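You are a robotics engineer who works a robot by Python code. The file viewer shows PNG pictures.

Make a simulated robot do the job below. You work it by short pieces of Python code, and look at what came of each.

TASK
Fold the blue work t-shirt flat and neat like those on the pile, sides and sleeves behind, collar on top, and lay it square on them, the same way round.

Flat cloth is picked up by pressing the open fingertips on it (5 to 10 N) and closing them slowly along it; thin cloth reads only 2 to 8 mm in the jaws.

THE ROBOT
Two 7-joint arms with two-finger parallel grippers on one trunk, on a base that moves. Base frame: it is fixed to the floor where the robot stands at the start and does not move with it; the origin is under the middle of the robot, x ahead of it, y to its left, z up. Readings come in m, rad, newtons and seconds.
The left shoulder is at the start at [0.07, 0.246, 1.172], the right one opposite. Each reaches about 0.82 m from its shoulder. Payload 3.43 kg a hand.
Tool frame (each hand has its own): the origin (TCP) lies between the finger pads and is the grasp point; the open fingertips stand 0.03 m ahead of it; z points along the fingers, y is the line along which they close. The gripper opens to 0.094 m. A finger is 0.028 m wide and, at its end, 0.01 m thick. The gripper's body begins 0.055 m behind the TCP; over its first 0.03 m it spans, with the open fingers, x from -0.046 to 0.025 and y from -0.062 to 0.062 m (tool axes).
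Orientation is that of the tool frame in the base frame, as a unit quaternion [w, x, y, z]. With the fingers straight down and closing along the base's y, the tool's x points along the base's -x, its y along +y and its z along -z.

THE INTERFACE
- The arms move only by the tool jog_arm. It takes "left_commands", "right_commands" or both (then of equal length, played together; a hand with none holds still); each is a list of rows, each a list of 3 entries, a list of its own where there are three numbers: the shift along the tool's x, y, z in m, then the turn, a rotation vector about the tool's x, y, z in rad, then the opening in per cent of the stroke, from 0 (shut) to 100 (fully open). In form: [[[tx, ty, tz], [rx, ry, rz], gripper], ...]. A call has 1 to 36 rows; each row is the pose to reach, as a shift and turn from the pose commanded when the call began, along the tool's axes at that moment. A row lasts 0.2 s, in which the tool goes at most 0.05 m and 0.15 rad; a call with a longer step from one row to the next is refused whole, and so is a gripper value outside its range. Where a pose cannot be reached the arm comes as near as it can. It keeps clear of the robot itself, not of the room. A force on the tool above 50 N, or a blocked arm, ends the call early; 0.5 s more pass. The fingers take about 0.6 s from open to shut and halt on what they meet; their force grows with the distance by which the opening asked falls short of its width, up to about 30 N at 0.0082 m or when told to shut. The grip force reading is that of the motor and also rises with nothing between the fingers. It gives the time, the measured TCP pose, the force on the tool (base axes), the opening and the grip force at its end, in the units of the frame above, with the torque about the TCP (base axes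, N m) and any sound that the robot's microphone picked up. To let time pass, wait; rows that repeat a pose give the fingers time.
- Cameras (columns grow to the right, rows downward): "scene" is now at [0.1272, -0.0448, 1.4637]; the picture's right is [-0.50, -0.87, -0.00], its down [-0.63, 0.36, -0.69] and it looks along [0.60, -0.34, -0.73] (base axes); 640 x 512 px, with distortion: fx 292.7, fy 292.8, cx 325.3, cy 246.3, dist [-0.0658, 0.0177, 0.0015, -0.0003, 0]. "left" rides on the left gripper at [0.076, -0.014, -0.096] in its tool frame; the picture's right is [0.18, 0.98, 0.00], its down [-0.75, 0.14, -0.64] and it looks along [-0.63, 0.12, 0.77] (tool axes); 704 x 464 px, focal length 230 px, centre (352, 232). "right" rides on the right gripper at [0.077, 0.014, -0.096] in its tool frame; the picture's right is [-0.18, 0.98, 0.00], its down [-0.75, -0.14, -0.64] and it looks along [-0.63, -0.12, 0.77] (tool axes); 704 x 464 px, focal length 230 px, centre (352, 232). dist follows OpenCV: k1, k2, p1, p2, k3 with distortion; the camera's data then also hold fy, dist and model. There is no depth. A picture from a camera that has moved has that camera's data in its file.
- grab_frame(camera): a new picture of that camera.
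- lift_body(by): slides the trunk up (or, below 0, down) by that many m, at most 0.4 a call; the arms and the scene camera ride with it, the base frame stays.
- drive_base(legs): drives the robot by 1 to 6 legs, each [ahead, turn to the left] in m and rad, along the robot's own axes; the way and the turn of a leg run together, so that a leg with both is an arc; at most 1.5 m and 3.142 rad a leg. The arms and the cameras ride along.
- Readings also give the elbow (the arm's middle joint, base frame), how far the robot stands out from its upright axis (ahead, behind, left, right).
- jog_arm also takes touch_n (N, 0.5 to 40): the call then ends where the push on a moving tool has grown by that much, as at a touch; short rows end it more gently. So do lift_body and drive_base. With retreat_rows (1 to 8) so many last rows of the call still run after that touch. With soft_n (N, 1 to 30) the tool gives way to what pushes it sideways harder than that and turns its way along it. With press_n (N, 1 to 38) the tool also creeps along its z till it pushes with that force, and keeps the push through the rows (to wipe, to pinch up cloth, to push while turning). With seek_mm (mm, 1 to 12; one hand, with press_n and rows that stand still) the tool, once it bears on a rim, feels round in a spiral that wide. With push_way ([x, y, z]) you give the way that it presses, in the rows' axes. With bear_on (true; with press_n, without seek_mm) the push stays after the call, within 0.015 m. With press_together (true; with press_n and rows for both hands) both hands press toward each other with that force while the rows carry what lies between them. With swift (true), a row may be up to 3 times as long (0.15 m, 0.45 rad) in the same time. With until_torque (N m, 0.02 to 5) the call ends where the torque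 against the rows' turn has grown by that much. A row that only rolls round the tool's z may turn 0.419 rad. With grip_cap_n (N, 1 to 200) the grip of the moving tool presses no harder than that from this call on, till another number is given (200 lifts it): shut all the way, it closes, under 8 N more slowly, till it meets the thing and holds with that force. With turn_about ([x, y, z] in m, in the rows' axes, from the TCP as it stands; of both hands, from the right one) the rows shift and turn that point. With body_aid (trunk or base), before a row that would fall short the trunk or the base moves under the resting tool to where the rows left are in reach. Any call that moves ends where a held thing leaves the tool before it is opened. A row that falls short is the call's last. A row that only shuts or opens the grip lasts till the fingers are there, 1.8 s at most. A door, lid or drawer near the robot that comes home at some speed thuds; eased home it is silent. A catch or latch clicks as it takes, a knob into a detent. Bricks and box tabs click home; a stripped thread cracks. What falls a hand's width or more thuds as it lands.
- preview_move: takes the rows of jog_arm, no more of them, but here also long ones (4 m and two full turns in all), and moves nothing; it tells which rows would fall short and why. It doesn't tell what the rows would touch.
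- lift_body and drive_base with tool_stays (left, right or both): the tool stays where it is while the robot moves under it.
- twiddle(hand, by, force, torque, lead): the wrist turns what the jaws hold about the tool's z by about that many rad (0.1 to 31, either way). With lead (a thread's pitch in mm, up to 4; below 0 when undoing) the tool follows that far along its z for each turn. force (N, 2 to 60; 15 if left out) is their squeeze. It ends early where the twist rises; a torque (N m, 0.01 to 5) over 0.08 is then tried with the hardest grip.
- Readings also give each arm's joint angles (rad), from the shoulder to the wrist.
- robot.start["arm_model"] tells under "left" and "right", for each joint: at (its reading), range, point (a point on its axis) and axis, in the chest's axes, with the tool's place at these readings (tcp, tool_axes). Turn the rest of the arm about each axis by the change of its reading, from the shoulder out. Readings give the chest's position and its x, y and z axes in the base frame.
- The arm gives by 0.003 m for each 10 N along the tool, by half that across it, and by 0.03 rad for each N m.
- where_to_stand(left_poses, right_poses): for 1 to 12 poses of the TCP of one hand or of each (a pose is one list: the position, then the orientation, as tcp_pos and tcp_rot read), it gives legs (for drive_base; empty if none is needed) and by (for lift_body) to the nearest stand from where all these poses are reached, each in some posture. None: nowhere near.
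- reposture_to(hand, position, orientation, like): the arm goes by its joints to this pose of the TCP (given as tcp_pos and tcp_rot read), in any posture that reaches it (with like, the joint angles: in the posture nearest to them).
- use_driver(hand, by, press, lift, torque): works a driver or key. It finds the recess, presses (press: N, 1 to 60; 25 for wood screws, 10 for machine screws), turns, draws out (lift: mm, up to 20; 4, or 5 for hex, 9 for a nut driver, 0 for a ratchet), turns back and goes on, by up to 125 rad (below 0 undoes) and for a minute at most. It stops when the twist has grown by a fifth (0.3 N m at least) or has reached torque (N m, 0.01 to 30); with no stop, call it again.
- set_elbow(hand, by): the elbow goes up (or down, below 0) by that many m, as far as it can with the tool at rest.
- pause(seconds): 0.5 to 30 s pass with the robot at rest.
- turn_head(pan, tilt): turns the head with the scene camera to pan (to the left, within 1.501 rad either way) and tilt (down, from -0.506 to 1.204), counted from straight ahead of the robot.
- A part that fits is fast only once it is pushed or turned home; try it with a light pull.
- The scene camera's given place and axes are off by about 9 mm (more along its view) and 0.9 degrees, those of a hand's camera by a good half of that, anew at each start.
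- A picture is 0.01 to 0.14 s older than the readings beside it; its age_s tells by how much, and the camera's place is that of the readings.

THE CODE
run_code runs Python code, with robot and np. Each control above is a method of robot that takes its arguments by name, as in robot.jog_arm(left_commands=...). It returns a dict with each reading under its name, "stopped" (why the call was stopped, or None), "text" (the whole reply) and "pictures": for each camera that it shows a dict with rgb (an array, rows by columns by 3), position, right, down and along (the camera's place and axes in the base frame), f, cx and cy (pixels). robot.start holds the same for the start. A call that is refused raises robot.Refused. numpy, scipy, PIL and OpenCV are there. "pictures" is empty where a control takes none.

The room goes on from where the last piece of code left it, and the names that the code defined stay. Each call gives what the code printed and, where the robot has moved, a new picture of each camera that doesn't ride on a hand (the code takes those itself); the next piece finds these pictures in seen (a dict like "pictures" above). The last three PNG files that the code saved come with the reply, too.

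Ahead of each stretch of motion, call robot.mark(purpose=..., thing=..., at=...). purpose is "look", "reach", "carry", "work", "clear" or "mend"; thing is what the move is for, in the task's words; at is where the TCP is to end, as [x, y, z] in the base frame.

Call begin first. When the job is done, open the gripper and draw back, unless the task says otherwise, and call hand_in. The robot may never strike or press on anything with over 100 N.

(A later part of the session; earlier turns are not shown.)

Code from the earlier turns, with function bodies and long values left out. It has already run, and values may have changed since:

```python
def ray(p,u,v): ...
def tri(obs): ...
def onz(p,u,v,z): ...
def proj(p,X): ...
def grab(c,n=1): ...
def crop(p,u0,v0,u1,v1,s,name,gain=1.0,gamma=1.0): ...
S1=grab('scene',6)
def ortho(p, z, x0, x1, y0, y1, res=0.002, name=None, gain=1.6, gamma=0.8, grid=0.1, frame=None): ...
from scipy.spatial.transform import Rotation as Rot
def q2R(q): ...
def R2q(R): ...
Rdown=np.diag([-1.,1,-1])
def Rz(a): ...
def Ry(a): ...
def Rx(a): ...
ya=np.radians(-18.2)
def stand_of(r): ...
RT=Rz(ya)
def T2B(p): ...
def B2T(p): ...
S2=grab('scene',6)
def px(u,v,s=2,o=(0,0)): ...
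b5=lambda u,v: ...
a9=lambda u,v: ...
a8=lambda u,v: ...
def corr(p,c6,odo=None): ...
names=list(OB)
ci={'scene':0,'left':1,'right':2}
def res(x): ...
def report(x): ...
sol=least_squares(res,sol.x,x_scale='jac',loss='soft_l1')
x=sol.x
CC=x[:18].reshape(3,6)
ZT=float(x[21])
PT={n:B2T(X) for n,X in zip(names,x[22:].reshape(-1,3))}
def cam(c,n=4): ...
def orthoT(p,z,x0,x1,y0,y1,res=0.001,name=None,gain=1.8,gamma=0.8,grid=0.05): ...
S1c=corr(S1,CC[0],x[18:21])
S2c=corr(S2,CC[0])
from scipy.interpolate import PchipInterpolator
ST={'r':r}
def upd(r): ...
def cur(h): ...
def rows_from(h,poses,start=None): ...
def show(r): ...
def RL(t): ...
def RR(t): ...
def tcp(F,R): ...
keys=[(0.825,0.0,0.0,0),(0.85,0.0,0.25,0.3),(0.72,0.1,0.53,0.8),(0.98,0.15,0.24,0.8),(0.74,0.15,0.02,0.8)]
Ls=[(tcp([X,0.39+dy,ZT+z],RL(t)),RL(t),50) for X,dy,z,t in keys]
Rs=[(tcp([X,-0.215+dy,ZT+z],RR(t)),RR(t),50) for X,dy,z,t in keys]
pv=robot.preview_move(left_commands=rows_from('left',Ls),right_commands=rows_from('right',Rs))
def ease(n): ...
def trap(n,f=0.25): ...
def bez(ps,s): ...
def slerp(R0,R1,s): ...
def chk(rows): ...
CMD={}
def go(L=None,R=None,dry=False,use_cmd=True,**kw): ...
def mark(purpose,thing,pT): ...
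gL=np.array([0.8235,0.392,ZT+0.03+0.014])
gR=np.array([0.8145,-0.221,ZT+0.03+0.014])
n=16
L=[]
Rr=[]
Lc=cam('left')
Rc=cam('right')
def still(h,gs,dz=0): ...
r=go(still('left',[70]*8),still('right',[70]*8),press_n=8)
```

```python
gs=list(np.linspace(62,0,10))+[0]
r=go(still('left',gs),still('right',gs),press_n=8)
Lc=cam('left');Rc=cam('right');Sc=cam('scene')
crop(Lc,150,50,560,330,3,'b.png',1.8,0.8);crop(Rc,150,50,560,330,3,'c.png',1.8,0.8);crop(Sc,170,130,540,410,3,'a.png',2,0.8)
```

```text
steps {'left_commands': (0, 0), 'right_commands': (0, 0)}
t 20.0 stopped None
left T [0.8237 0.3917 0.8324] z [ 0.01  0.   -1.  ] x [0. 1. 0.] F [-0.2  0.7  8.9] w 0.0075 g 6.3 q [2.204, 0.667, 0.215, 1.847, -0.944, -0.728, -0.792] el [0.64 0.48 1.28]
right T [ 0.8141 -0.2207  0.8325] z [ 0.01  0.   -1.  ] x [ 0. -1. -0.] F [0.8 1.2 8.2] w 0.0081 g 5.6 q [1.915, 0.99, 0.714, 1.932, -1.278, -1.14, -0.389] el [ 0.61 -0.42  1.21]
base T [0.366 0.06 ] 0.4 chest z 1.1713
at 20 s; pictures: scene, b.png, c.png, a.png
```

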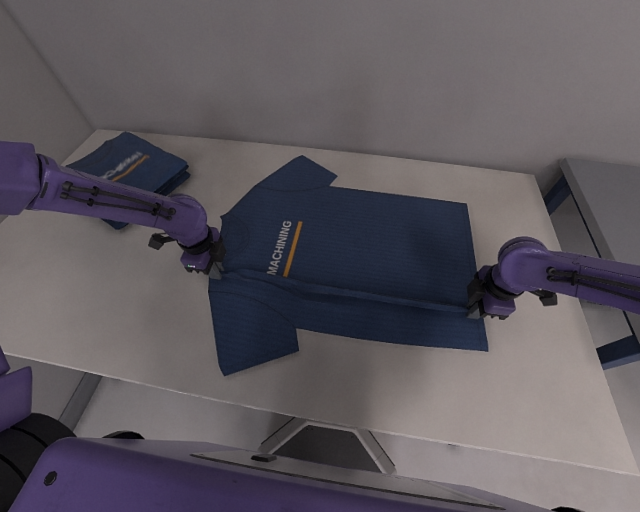

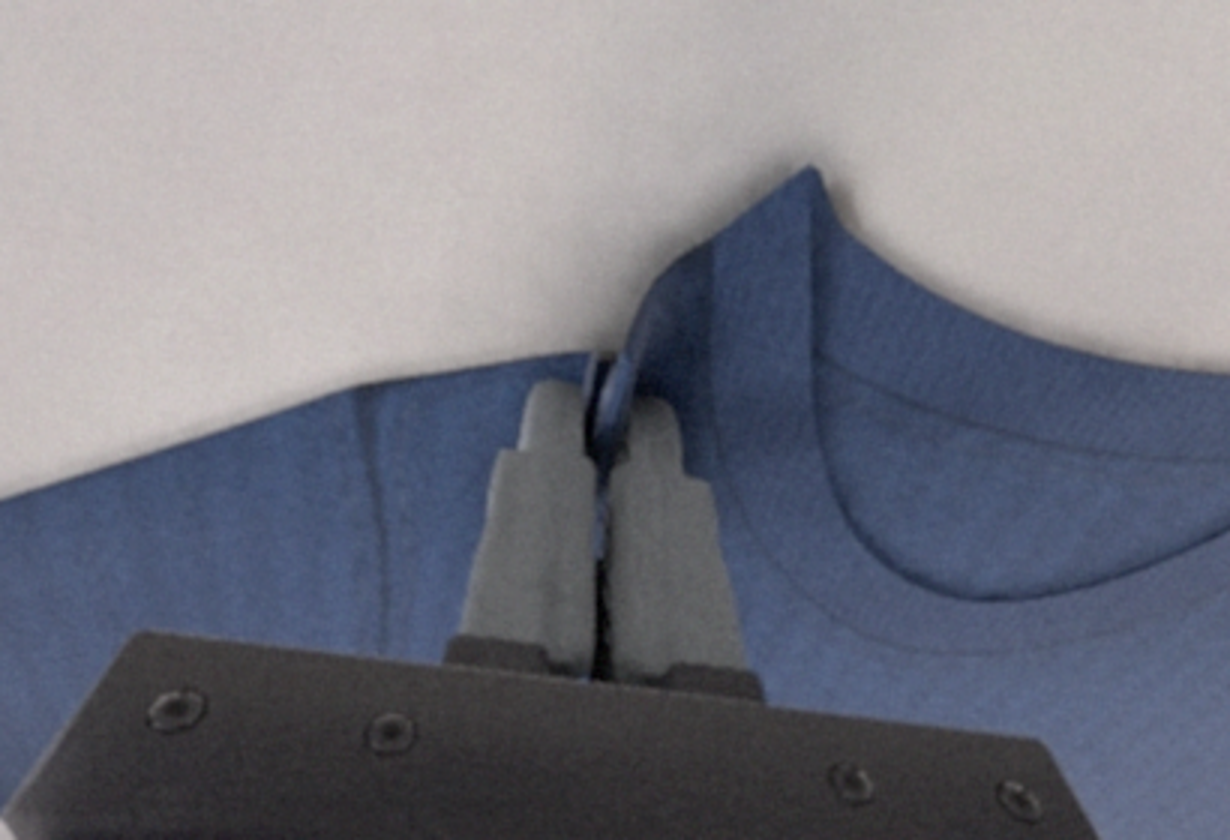

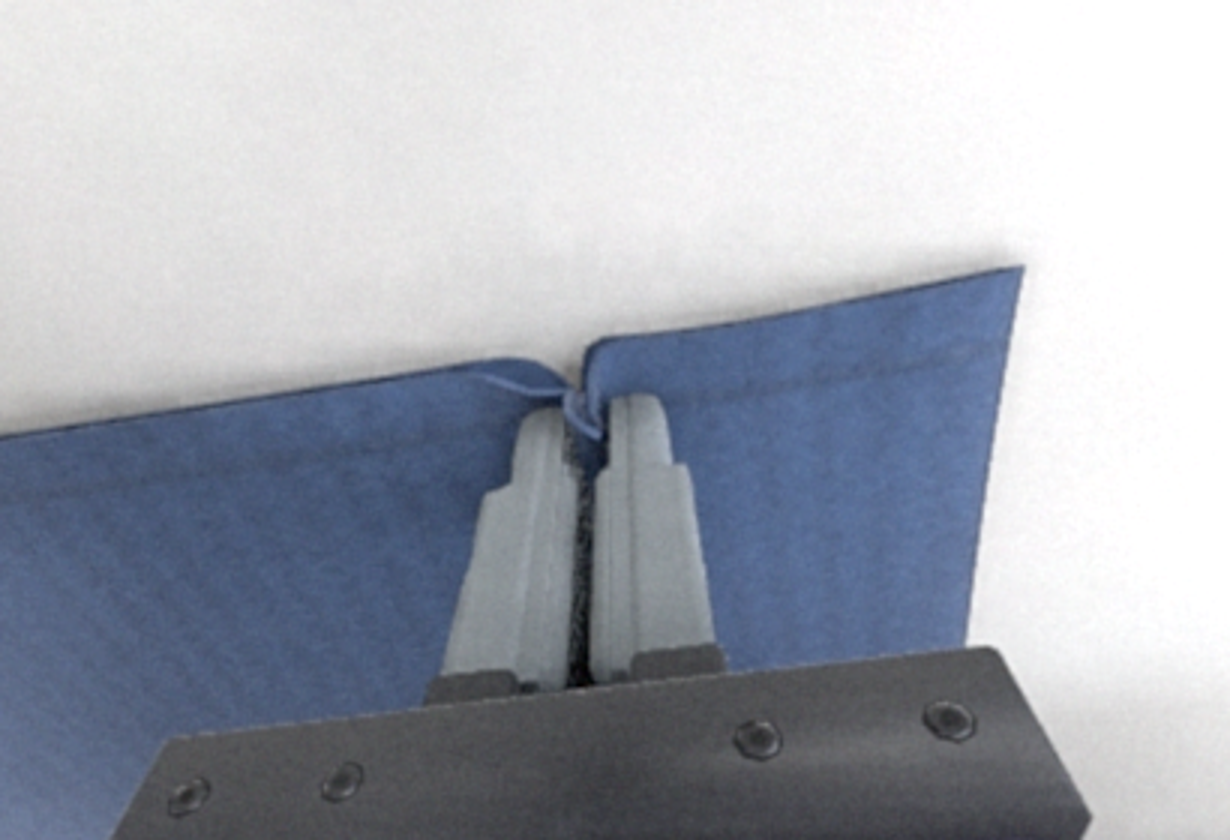

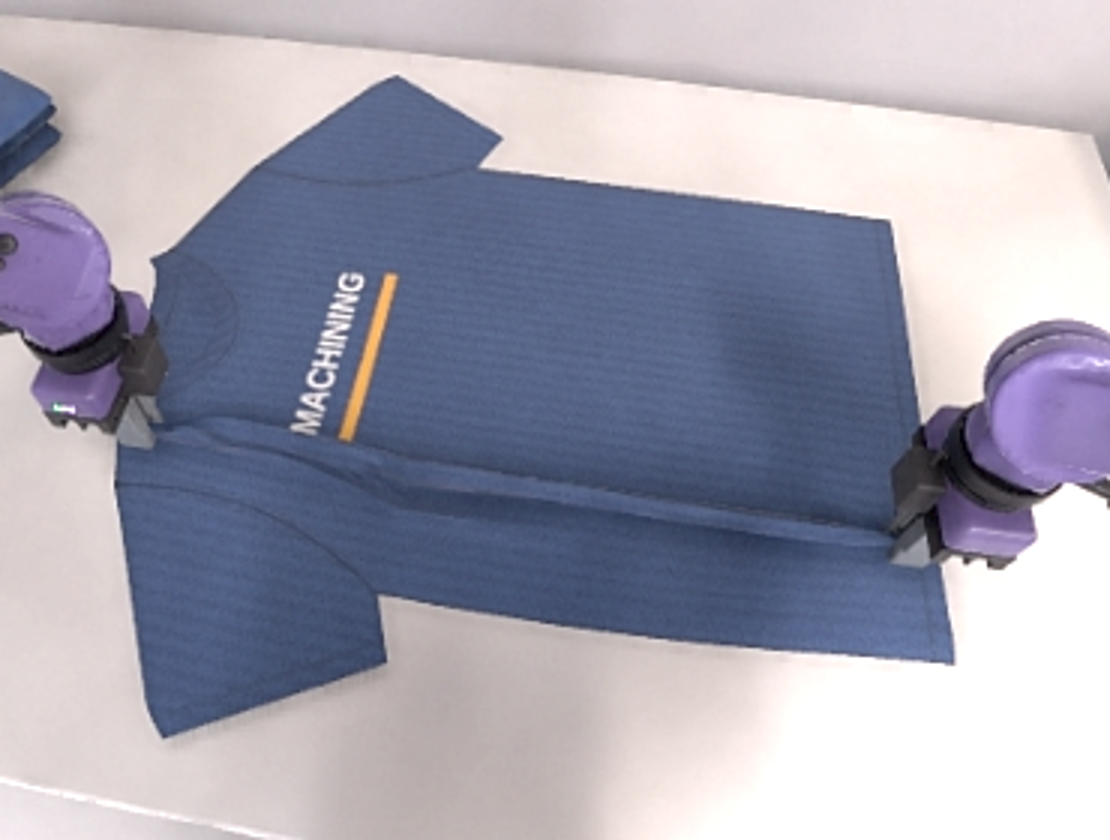

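```python
ZT=0.800
YL,YR=0.3935,-0.2225
def both(X,z,t,g=0,dX=0.0,dyL=0,dyR=0,dzL=0,dzR=0):
    return (tcp([X+dX/2,YL+dyL,ZT+z+dzL],RL(t)),RL(t),g),(tcp([X-dX/2,YR+dyR,ZT+z+dzR],RR(t)),RR(t),g)
def path(keys,n,prof=trap):
    # keys: rows of parameters; chord-length parameter from the first two
    K=np.array(keys,float);d=np.r_[0,np.cumsum(np.linalg.norm(np.diff(K[:,:2],axis=0),axis=1)+1e-6)]
    f=PchipInterpolator(d/d[-1],K,axis=0);return [f(min(s,1)) for s in prof(n)]
ks=path([[0.819,0.002,0,0.009],[0.815,0.06,0.1,0.008],[0.80,0.16,0.28,0.005]],8)
PP=[both(k[0],k[1],k[2],0,k[3]) for k in ks]
mark('work','blue work t-shirt',PP[-1][0][0])
r=go([a for a,b in PP],[b for a,b in PP])
def look3(box=(120,100,600,460),s=3):
    global Lc,Rc,Sc
    Lc=cam('left');Rc=cam('right');Sc=cam('scene')
    crop(Lc,0,0,704,400,2,'b.png',1.8,0.8);crop(Rc,0,0,704,400,2,'c.png',1.8,0.8);crop(Sc,*box,s,'a.png',2,0.8)
look3()
```

```text
steps {'left_commands': (np.float64(0.0266), 0.047), 'right_commands': (np.float64(0.0265), 0.047)}
t 22.2 stopped None
left T [0.7951 0.395  0.9854] z [ 0.27 -0.   -0.96] x [-0.  1. -0.] F [-0.3 -0.2 -1.3] w 0.0072 g 5.2 q [2.955, 0.726, -0.091, 2.269, -1.044, -0.719, -0.696] el [0.5  0.5  1.38]
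right T [ 0.7906 -0.2218  0.9854] z [ 0.27 -0.   -0.96] x [-0. -1.  0.] F [ 0.3 -0.1 -0.5] w 0.0037 g 29.3 q [2.377, 1.367, 0.726, 2.335, -1.281, -1.517, -0.169] el [ 0.51 -0.46  1.21]
base T [0.366 0.06 ] 0.4 chest z 1.1712
at 23 s; pictures: scene, b.png, c.png, a.png
```

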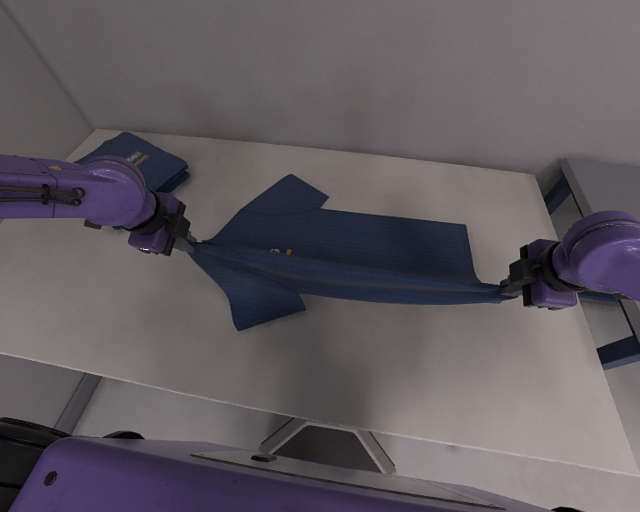

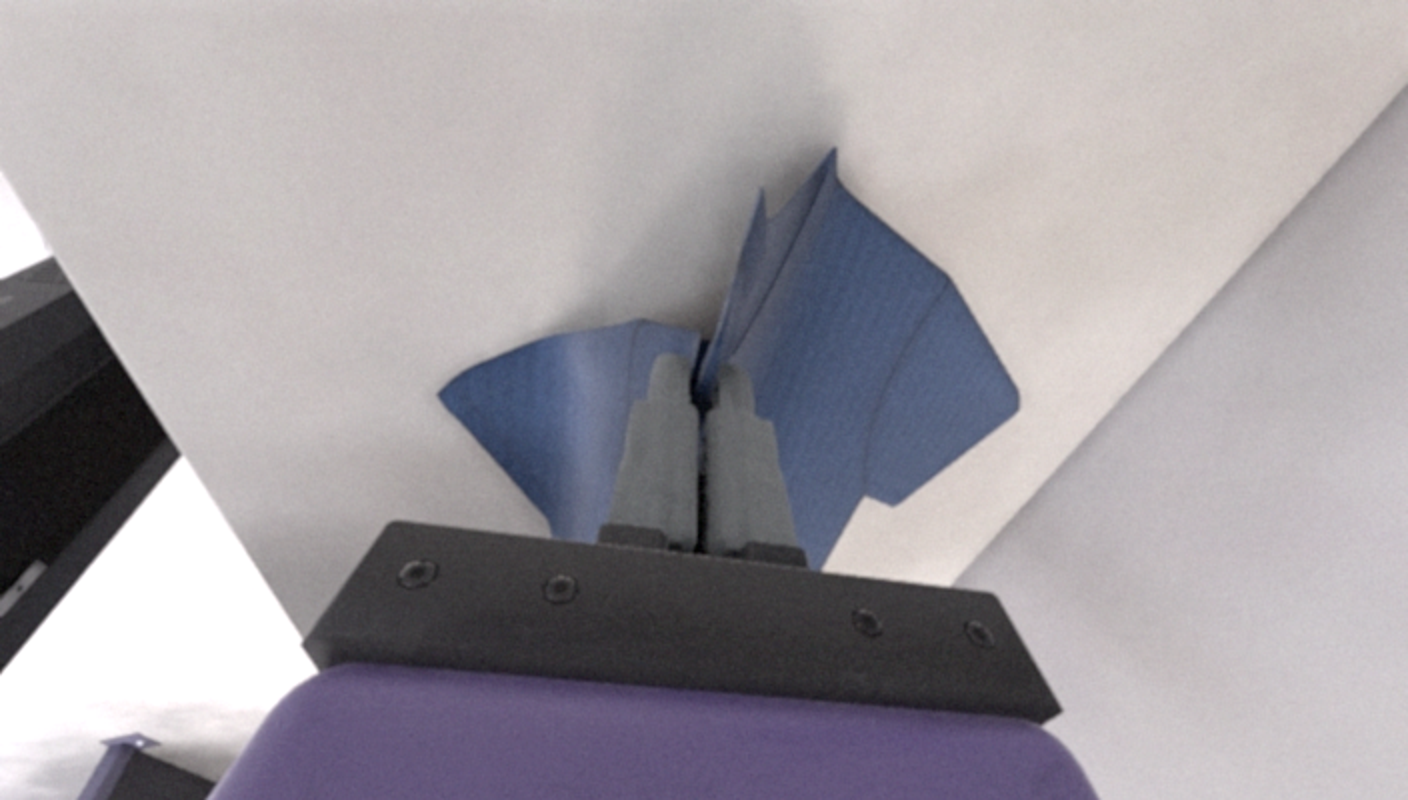

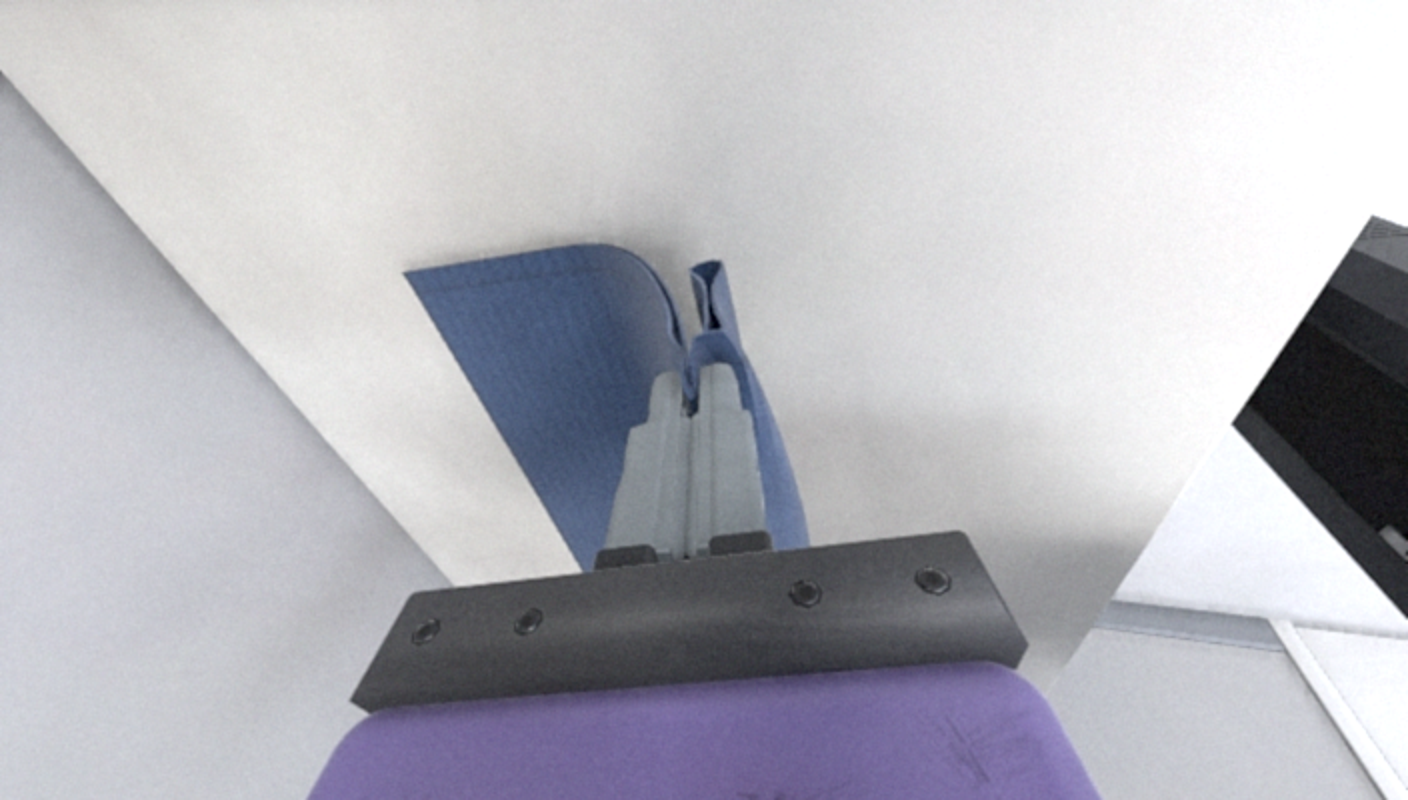

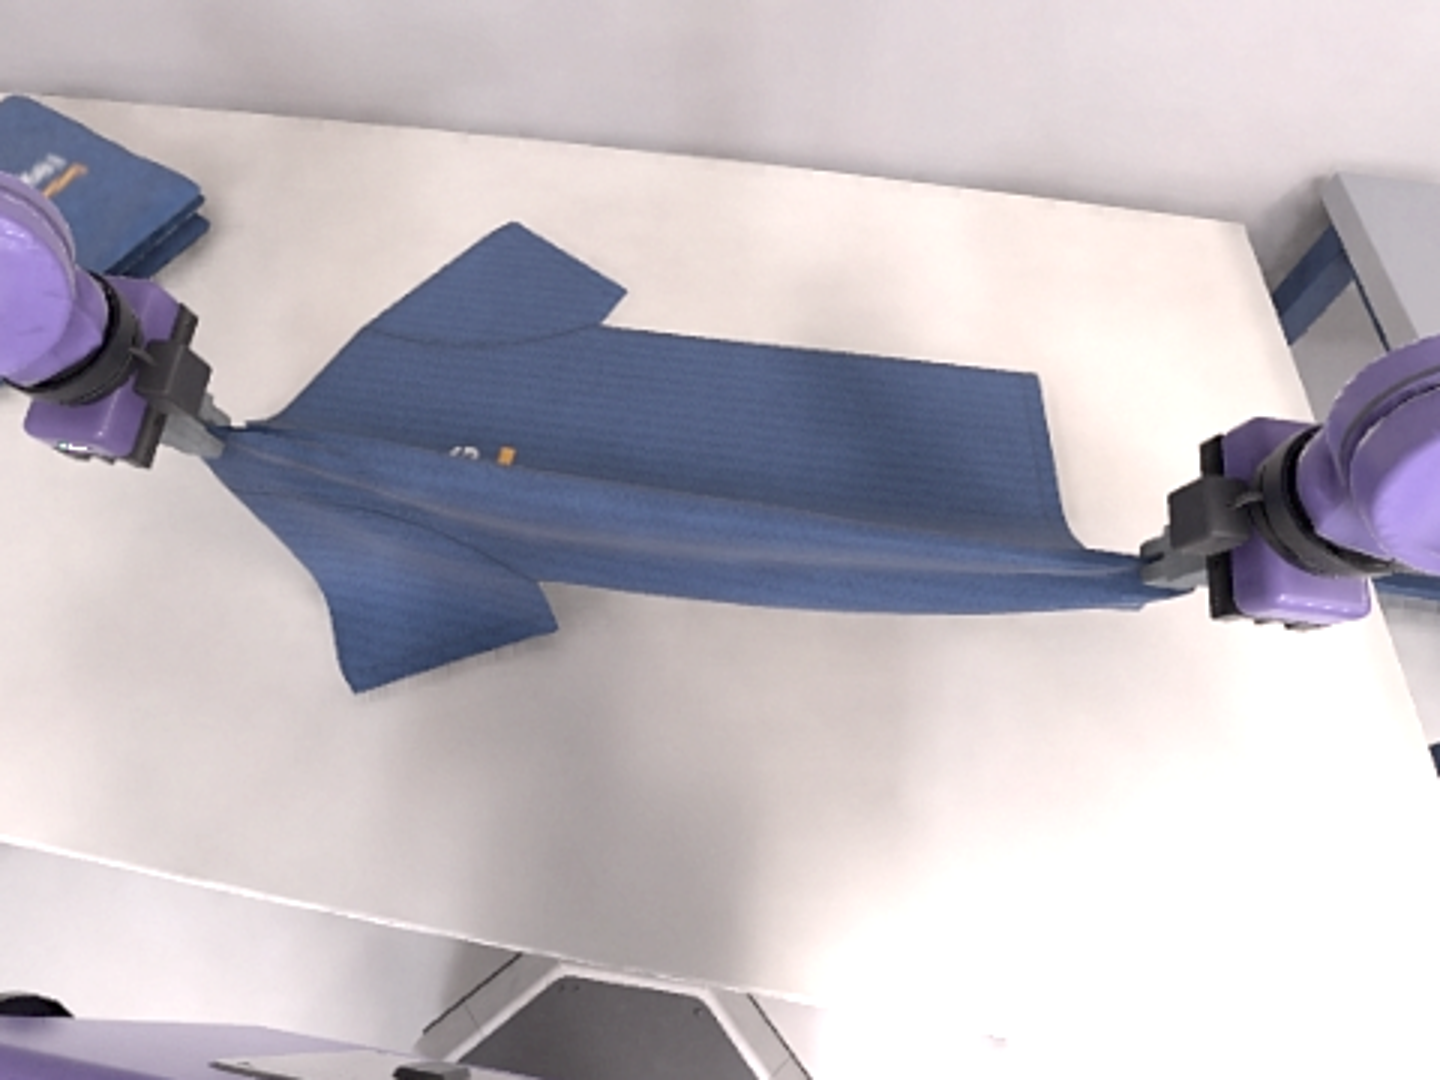

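```python
g=robot.grab_frame(camera='left');print(g['text'][:900])
crop(Lc,290,60,450,240,6,'b.png',2.2,0.8);crop(Rc,270,100,430,240,7,'c.png',2.0,0.8)
```

```text
taken
at 23 s; pictures: b.png, c.png
```

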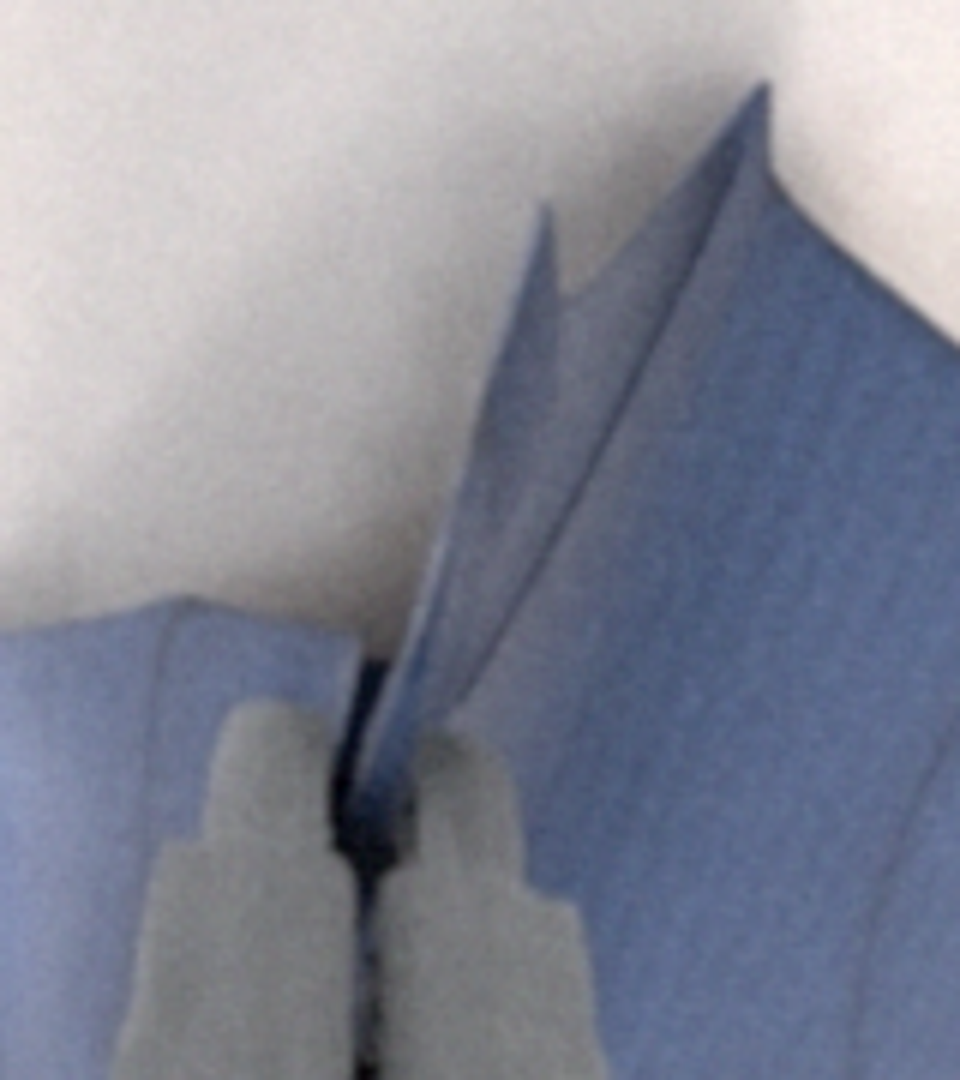

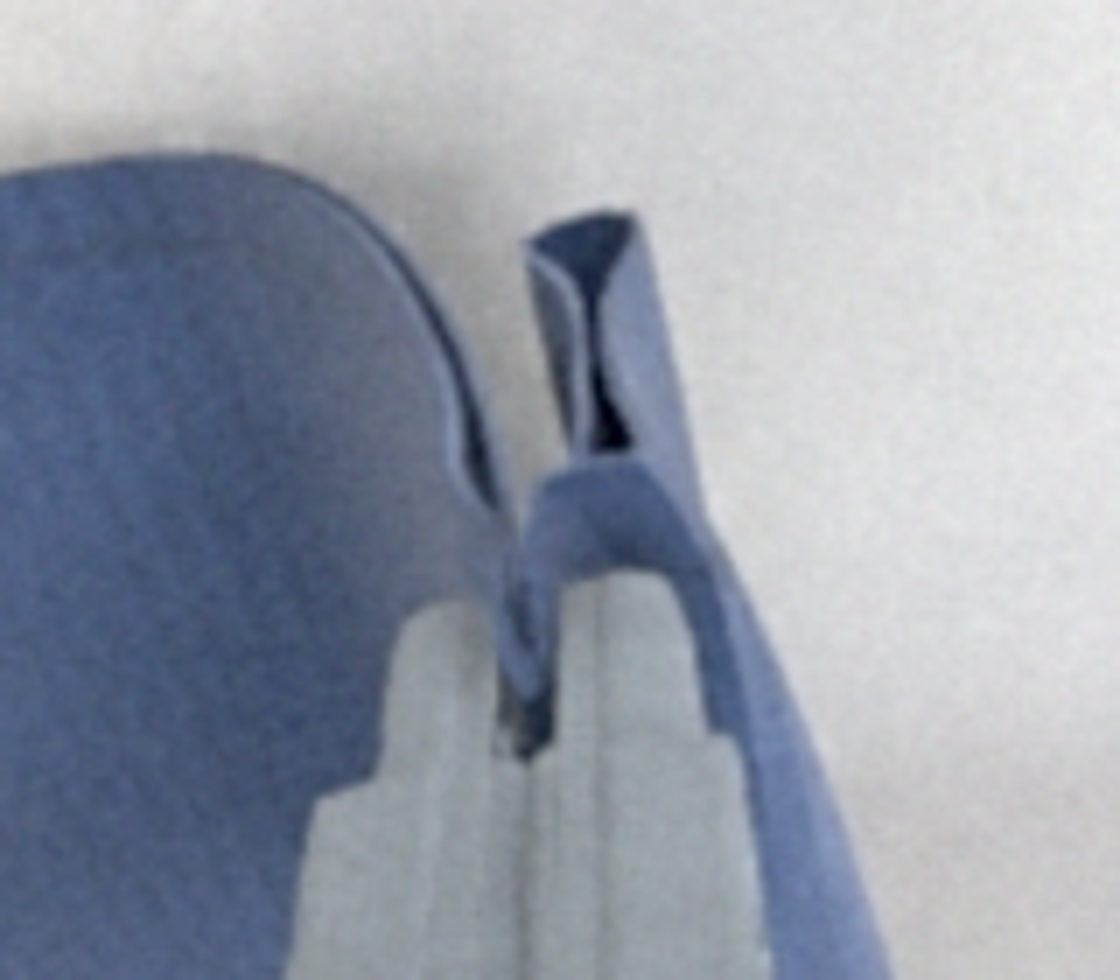

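```python
CMD['left']=cur('left');CMD['right']=cur('right')
ks=path([[0.80,0.157,0.28,0.005],[0.76,0.35,0.58,0.002],[0.705,0.525,0.8,0.0]],16)
PP=[both(k[0],k[1],k[2],0,k[3]) for k in ks]
mark('work','blue work t-shirt',PP[-1][0][0])
r=go([a for a,b in PP],[b for a,b in PP])
look3((0,0,640,512),2)
```

```text
steps {'left_commands': (np.float64(0.0315), 0.049), 'right_commands': (np.float64(0.0314), 0.049)}
PREVIEW left hand would fall short: row 5, 6, 7, 8, 9, 10, 11, 12, 13, 14, 15, 16 (row 5: the arm would meet the robot's body; short by 0.03 m and 0.052 rad; another posture of the arm reaches the last pose; with body_aid the robot looks for a place from which the rows are in reach)
at 23 s; pictures: scene, b.png, c.png, a.png
```

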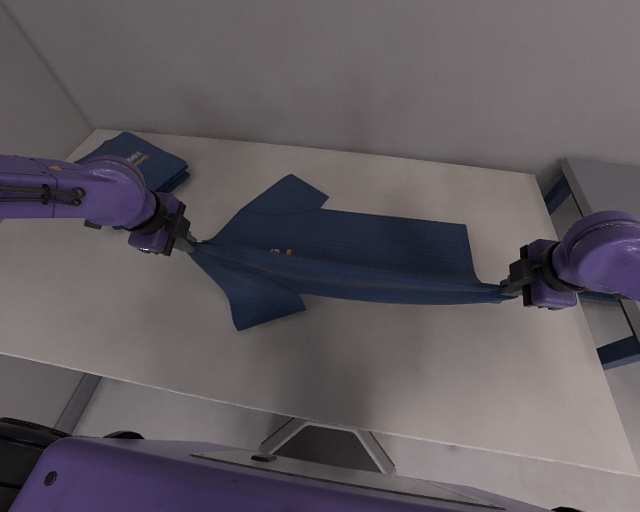

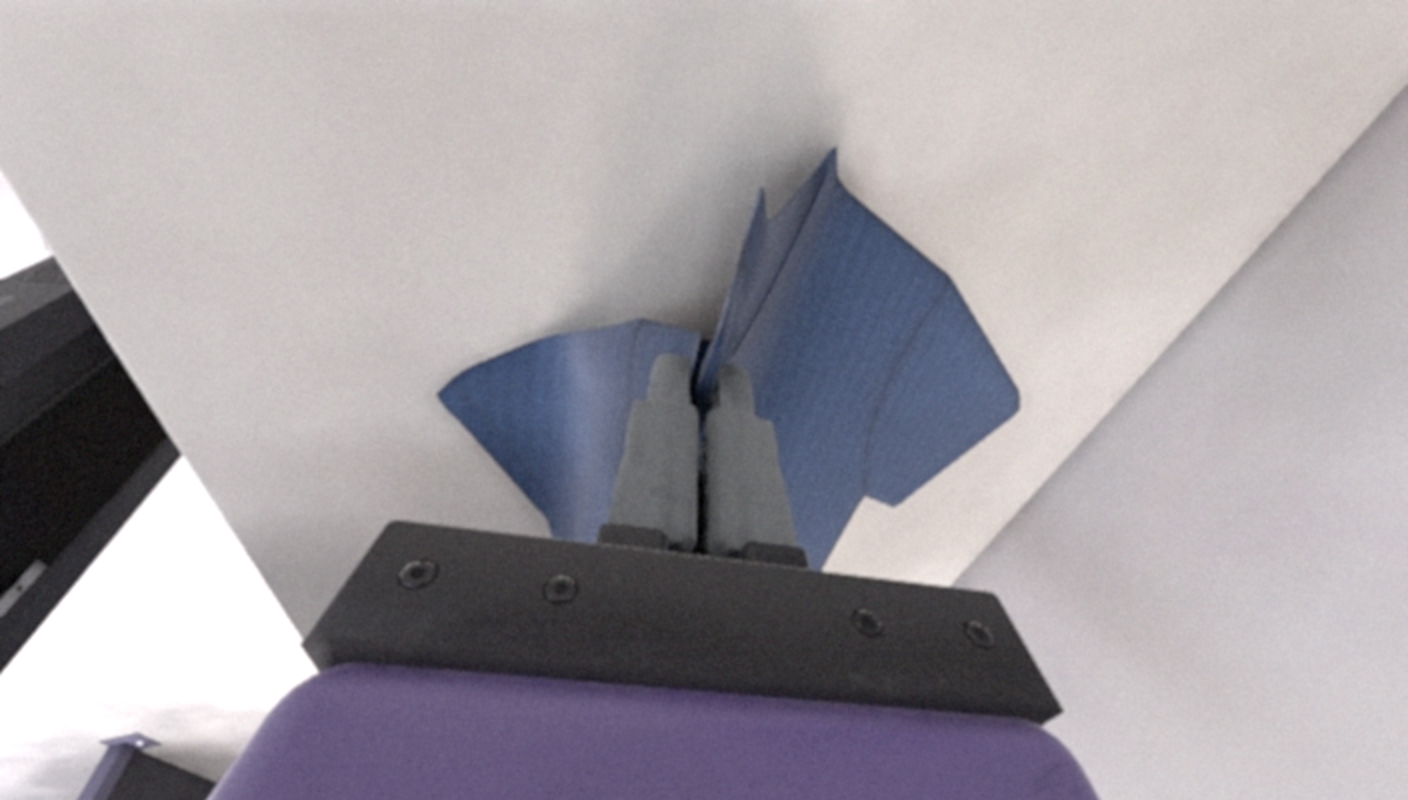

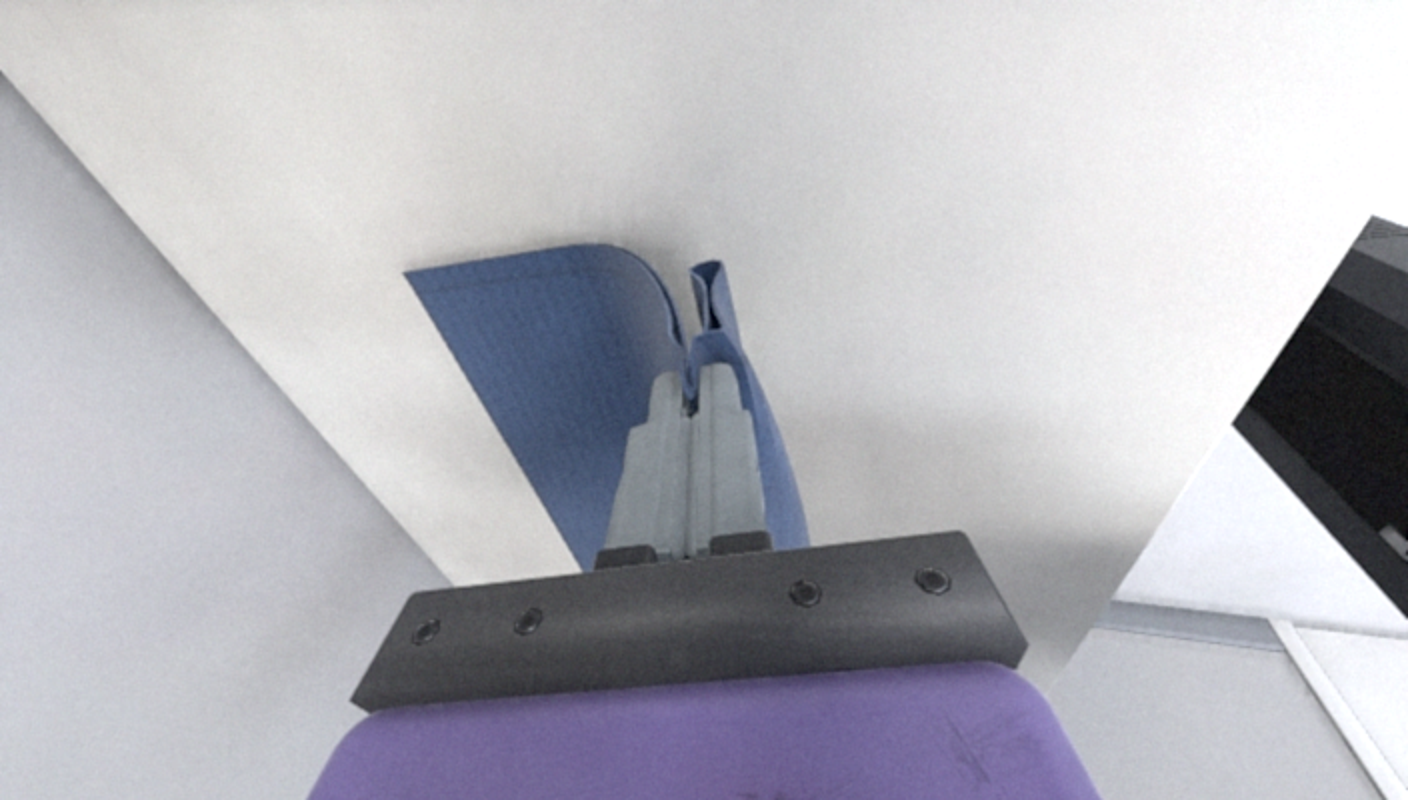

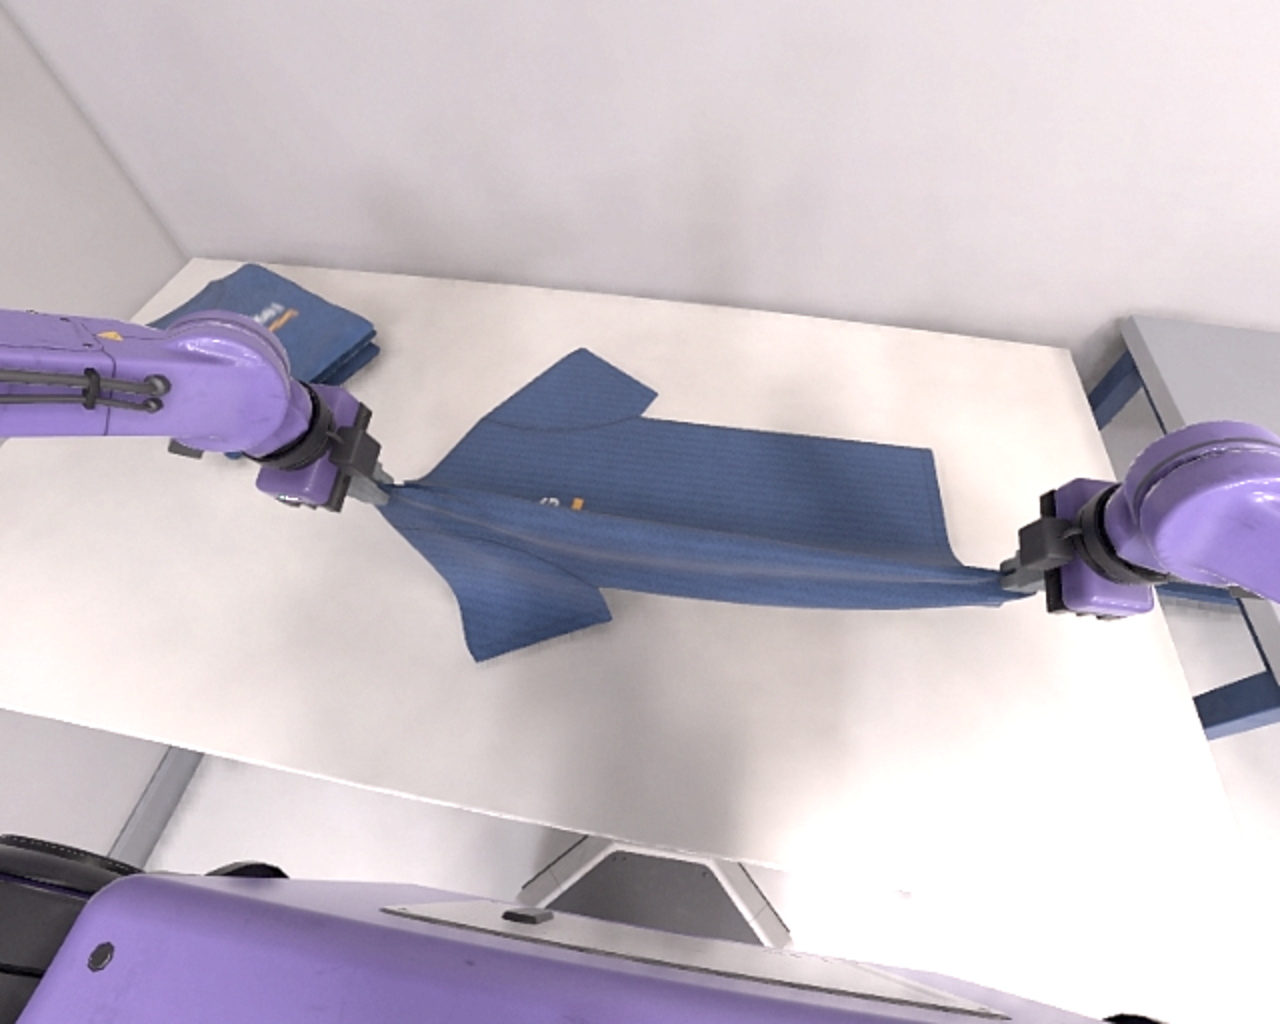

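```python
def prev(keys_list,ns):
    ks=[]
    for keys,n in zip(keys_list,ns): ks+=path(keys,n)
    PP=[both(k[0],k[1],k[2],0,k[3]) for k in ks]
    return robot.preview_move(left_commands=rows_from('left',[a for a,b in PP],CMD.get('left')),right_commands=rows_from('right',[b for a,b in PP],CMD.get('right')))['text']
for Xm,tm,Xt,tt in [(0.83,0.35,0.72,0.5),(0.84,0.45,0.74,0.6),(0.86,0.5,0.76,0.7),(0.82,0.28,0.72,0.4),(0.88,0.55,0.80,0.8)]:
    print(Xm,tm,Xt,tt,prev([[[0.80,0.157,0.28,0.005],[Xm,0.34,tm,0.002],[Xt,0.525,tt,0.0]],[[Xt,0.525,tt,0],[Xt+0.28,0.235,0.6,0]],[[Xt+0.28,0.235,0.6,0],[Xt+0.04,0.02,0.78,0]]],[14,11,11]))
```

```text
0.83 0.35 0.72 0.5 left hand would fall short: row 6, 7, 8, 9, 10, 11, 12, 13, 14, 15, 16, 17, 18, 19, 20 (row 6: the arm would meet the robot's body; short by 0.039 m and 0.017 rad; another posture of the arm reaches the last pose; with body_aid the robot looks for a place from which the rows are in reach)
right hand would fall short: row 35, 36 (row 35: joint 4, 5 at its end (1 is at the shoulder); short by 0.006 m and 0.0 rad; another posture of the arm reaches the last pose; with body_aid the robot looks for a place from which the rows are in reach)
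0.84 0.45 0.74 0.6 left hand would fall short: row 5, 6, 7, 8, 9, 10, 11, 12, 13, 14, 15, 16, 17, 18, 19, 20 (row 5: the arm would meet the robot's body; short by 0.004 m and 0.0 rad; another posture of the arm reaches the last pose; with body_aid the robot looks for a place from which the rows are in reach)
right hand would fall short: row 36 (row 36: joint 5 at its end (1 is at the shoulder); short by 0.004 m and 0.0 rad; another posture of the arm reaches the last pose; with body_aid the robot looks for a place from which the rows are in reach)
0.86 0.5 0.76 0.7 left hand would fall short: row 6, 7, 8, 9, 10, 11, 12, 13, 14, 15, 16, 17, 18, 19, 20 (row 6: the arm would meet the robot's body; short by 0.019 m and 0.017 rad; another posture of the arm reaches the last pose; with body_aid the robot looks for a place from which the rows are in reach)
0.82 0.28 0.72 0.4 left hand would fall short: row 5, 6, 7, 8, 9, 10, 11, 12, 13, 14, 15, 16, 17, 18, 19, 20 (row 5: the arm would meet the robot's body; short by 0.006 m and 0.0 rad; another posture of the arm reaches the last pose; with body_aid the robot looks for a place from which the rows are in reach)
right hand would fall short: row 35, 36 (row 35: joint 4, 5 at its end (1 is at the shoulder); short by 0.006 m and 0.0 rad; another posture of the arm reaches the last pose; with body_aid the robot looks for a place from which the rows are in reach)
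0.88 0.55 0.8 0.8 left hand would fall short: row 7, 8, 9, 10, 11, 12, 13, 14, 15, 16, 17, 18, 19 (row 7: the arm would meet the robot's body; short by 0.025 m and 0.035 rad; another posture of the arm reaches the last pose; with body_aid the robot looks for a place from which the rows are in reach)
at 23 s; pictures: scene
```

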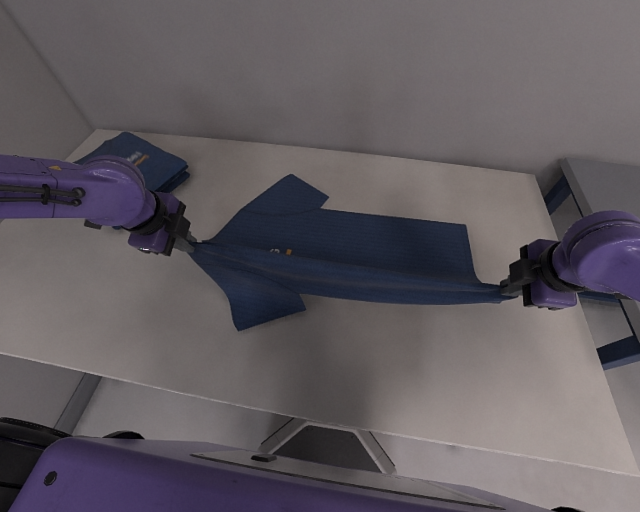

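```python
mark('work','blue work t-shirt',cur('left')[0])
r=upd(robot.set_elbow(hand='left',by=-0.16));show(r)
CMD['left']=cur('left');CMD['right']=cur('right')
for Xm,tm,Xt,tt in [(0.80,0.45,0.72,0.6),(0.82,0.45,0.74,0.6),(0.82,0.5,0.76,0.7),(0.83,0.55,0.78,0.8)]:
    print(Xm,tm,Xt,tt,prev([[[0.80,0.157,0.28,0.005],[Xm,0.34,tm,0.002],[Xt,0.525,tt,0.0]],[[Xt,0.525,tt,0],[Xt+0.28,0.235,0.6,0]],[[Xt+0.28,0.235,0.6,0],[Xt+0.04,0.02,0.78,0]]],[14,11,11]))
```

```text
t 23.3 stopped None
left T [0.7952 0.3951 0.9853] z [ 0.27 -0.   -0.96] x [-0.  1. -0.] F [-0.  -0.5 -0.8] w 0.0072 g 5.7 q [2.958, 0.775, -0.077, 2.267, -1.073, -0.768, -0.66] el [0.5  0.51 1.37]
right T [ 0.7905 -0.2215  0.9854] z [ 0.27 -0.   -0.96] x [-0. -1.  0.] F [ 0.4 -0.1 -0.2] w 0.0037 g 29.2 q [2.375, 1.367, 0.726, 2.335, -1.283, -1.515, -0.171] el [ 0.51 -0.46  1.21]
base T [0.366 0.06 ] 0.4 chest z 1.1713
0.8 0.45 0.72 0.6 left hand would fall short: row 4, 5, 6, 7, 8, 9, 10, 11, 12, 13, 14, 15, 16, 17, 18, 19, 20, 21 (row 4: the arm would meet the robot's body; short by 0.006 m and 0.0 rad; another posture of the arm reaches the last pose; with body_aid the robot looks for a place from which the rows are in reach)
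right hand would fall short: row 35, 36 (row 35: joint 4, 5 at its end (1 is at the shoulder); short by 0.006 m and 0.0 rad; another posture of the arm reaches the last pose; with body_aid the robot looks for a place from which the rows are in reach)
0.82 0.45 0.74 0.6 left hand would fall short: row 5, 6, 7, 8, 9, 10, 11, 12, 13, 14, 15, 16, 17, 18, 19, 20 (row 5: the arm would meet the robot's body; short by 0.025 m and 0.017 rad; another posture of the arm reaches the last pose; with body_aid the robot looks for a place from which the rows are in reach)
right hand would fall short: row 36 (row 36: joint 5 at its end (1 is at the shoulder); short by 0.004 m and 0.0 rad; another posture of the arm reaches the last pose; with body_aid the robot looks for a place from which the rows are in reach)
0.82 0.5 0.76 0.7 left hand would fall short: row 5, 6, 7, 8, 9, 10, 11, 12, 13, 14, 15, 16, 17, 18, 19, 20 (row 5: the arm would meet the robot's body; short by 0.026 m and 0.035 rad; another posture of the arm reaches the last pose; with body_aid the robot looks for a place from which the rows are in reach)
0.83 0.55 0.78 0.8 left hand would fall short: row 5, 6, 7, 8, 9, 10, 11, 12, 13, 14, 15, 16, 17, 18, 19, 20 (row 5: the arm would meet the robot's body; short by 0.02 m and 0.035 rad; another posture of the arm reaches the last pose; with body_aid the robot looks for a place from which the rows are in reach)
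at 24 s; pictures: scene
```

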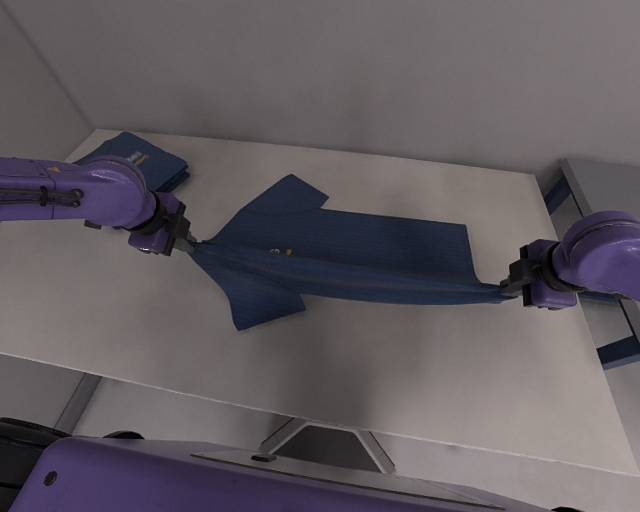

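```python
print(r['text'][-700:])
AM=robot.start['arm_model']
def fk(h,q):
    m=AM[h];R=np.eye(3);t=np.zeros(3);pts=[];axs=[]
    for i in range(7):
        a=np.array(m['axis'][i]);a=a/np.linalg.norm(a);p=np.array(m['point'][i])
        pts.append(R@p+t);axs.append(R@a)
        Ri=Rot.from_rotvec(a*(q[i]-m['at'][i])).as_matrix()
        t=t+R@(p-Ri@p);R=R@Ri
    return R@np.array(m['tcp'])+t,R@np.array(m['tool_axes']).T,np.array(pts),np.array(axs)
def chest(r=None):
    r=r or ST['r'];return B2T(r['chest position']),RT.T@np.array(r['chest axes']).T
def chest_at(X,Y,deg,z=1.1713): return np.array([X,Y,z]),Rz(np.radians(deg))
c0,C0=chest();print(c0,C0.round(3))
b=r['robot x, y, heading'];C0=Rz(b[2]-ya)
for h in('left','right'):
    p,R,pts,axs=fk(h,r[h+'_joint angles']);print(h,(c0+C0@p).round(3),cur(h)[0].round(3),(C0@R-cur(h)[1]).round(2).tolist(),(c0+C0@pts[3]).round(3))
def jac(h,q):
    p,R,pts,axs=fk(h,q);return np.vstack([np.cross(axs,p-pts).T,axs.T]),p,R,pts
def selfmotion(h,q,n=40,st=0.08):
    out=[];p0,R0,_,_=fk(h,q)
    for sg in(1,-1):
        qq=np.array(q,float);last=None;lst=[]
        for i in range(n):
            J,p,R,pts=jac(h,qq);nv=np.linalg.svd(J)[2][-1]
            if last is None: nv=nv*np.sign(nv[1])*sg
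            elif nv@last<0: nv=-nv
            last=nv;qq=qq+st*nv
            for k in range(3):
                J,p,R,pts=jac(h,qq);qq+=np.linalg.pinv(J)@np.r_[p0-p,Rot.from_matrix(R0@R.T).as_rotvec()]
            lst.append((qq.copy(),pts[3]))
        out.append(lst)
    return out[1][::-1]+out[0]
for qq,e in selfmotion('left',r['left_joint angles'],30,0.15)[::3]: print(qq.round(2),(c0+C0@e).round(2))
```

```text
66]
left_elbow: [0.635, 0.331, 1.368]
left hand out of reach, approached as far as the arm can: row 1
right_tcp_pos: [0.6818, -0.4573, 0.9854]
right_tcp_rot: [0.078, -0.58, 0.804, -0.11]
right_contact_force: [0.4, -0.2, -0.2]
right_torque: [0.14, 0.07, 0.02]
right_width: 0.0037
right_grip_force: 29.2
right_joint angles: [2.375, 1.367, 0.726, 2.335, -1.283, -1.515, -0.171]
right_elbow: [0.341, -0.6, 1.212]
trunk travel left (down, up): [-0.752, 0.088]
robot x, y, heading: [0.3668, -0.0575, -0.311]
stands out: [0.46, 0.27, 0.53, 0.6]
chest position: [0.3681, -0.0564, 1.1713]
chest axes: [[0.9526, -0.3042, -0.0002], [0.3042, 0.9526, -0.0005], [0.0003, 0.0005, 1.0]]
head pan, tilt: [0.15, 0.949]
[0.3673004  0.06139206 1.1713    ] [[ 1.    -0.009  0.   ]
 [ 0.009  1.     0.001]
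 [-0.    -0.     1.   ]]
left [0.796 0.395 0.986] [0.795 0.395 0.985] [[-0.0, 0.0, -0.0], [-0.0, 0.0, -0.0], [-0.0, -0.0, -0.0]] [0.501 0.513 1.368]
right [ 0.79  -0.222  0.985] [ 0.791 -0.221  0.985] [[-0.0, 0.0, 0.0], [0.0, 0.0, -0.0], [0.0, -0.0, 0.0]] [ 0.511 -0.463  1.212]
[ 2.38 -0.75 -0.74  2.27  1.86 -1.17 -2.6 ] [0.61 0.13 1.32]
[ 2.55 -0.57 -0.56  2.27  1.65 -0.93 -2.65] [0.6  0.17 1.37]
[ 2.67 -0.36 -0.43  2.27  1.38 -0.7  -2.63] [0.58 0.22 1.4 ]
[ 2.75 -0.17 -0.35  2.27  1.07 -0.51 -2.51] [0.57 0.27 1.43]
[ 2.8  -0.03 -0.29  2.27  0.73 -0.4  -2.29] [0.56 0.31 1.43]
[ 2.83  0.07 -0.26  2.27  0.39 -0.35 -2.03] [0.55 0.34 1.44]
[ 2.85  0.17 -0.23  2.27  0.05 -0.34 -1.74] [0.54 0.36 1.44]
[ 2.88  0.26 -0.2   2.27 -0.27 -0.36 -1.45] [0.54 0.39 1.43]
[ 2.9   0.38 -0.17  2.27 -0.58 -0.42 -1.16] [0.53 0.42 1.42]
[ 2.93  0.54 -0.13  2.27 -0.86 -0.55 -0.88] [0.52 0.46 1.41]
[ 2.97  0.86 -0.05  2.27 -1.12 -0.86 -0.6 ] [0.5  0.53 1.35]
[ 2.97  1.14  0.03  2.27 -1.22 -1.15 -0.47] [0.48 0.57 1.28]
[ 2.87  1.39  0.21  2.27 -1.26 -1.43 -0.38] [0.48 0.59 1.22]
[ 2.6   1.49  0.51  2.27 -1.27 -1.54 -0.35] [0.48 0.6  1.19]
[ 2.29  1.52  0.83  2.27 -1.27 -1.58 -0.34] [0.48 0.6  1.18]
[ 1.97  1.53  1.15  2.27 -1.28 -1.6  -0.34] [0.48 0.6  1.18]
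[ 1.66  1.53  1.47  2.27 -1.28 -1.62 -0.33] [0.48 0.6  1.17]
[ 1.34  1.53  1.79  2.27 -1.28 -1.63 -0.33] [0.48 0.6  1.17]
[ 1.02  1.52  2.12  2.27 -1.28 -1.65 -0.32] [0.48 0.6  1.16]
[ 0.71  1.51  2.44  2.27 -1.28 -1.67 -0.32] [0.48 0.6  1.16]
at 24 s; pictures: none, as the robot has not moved
```

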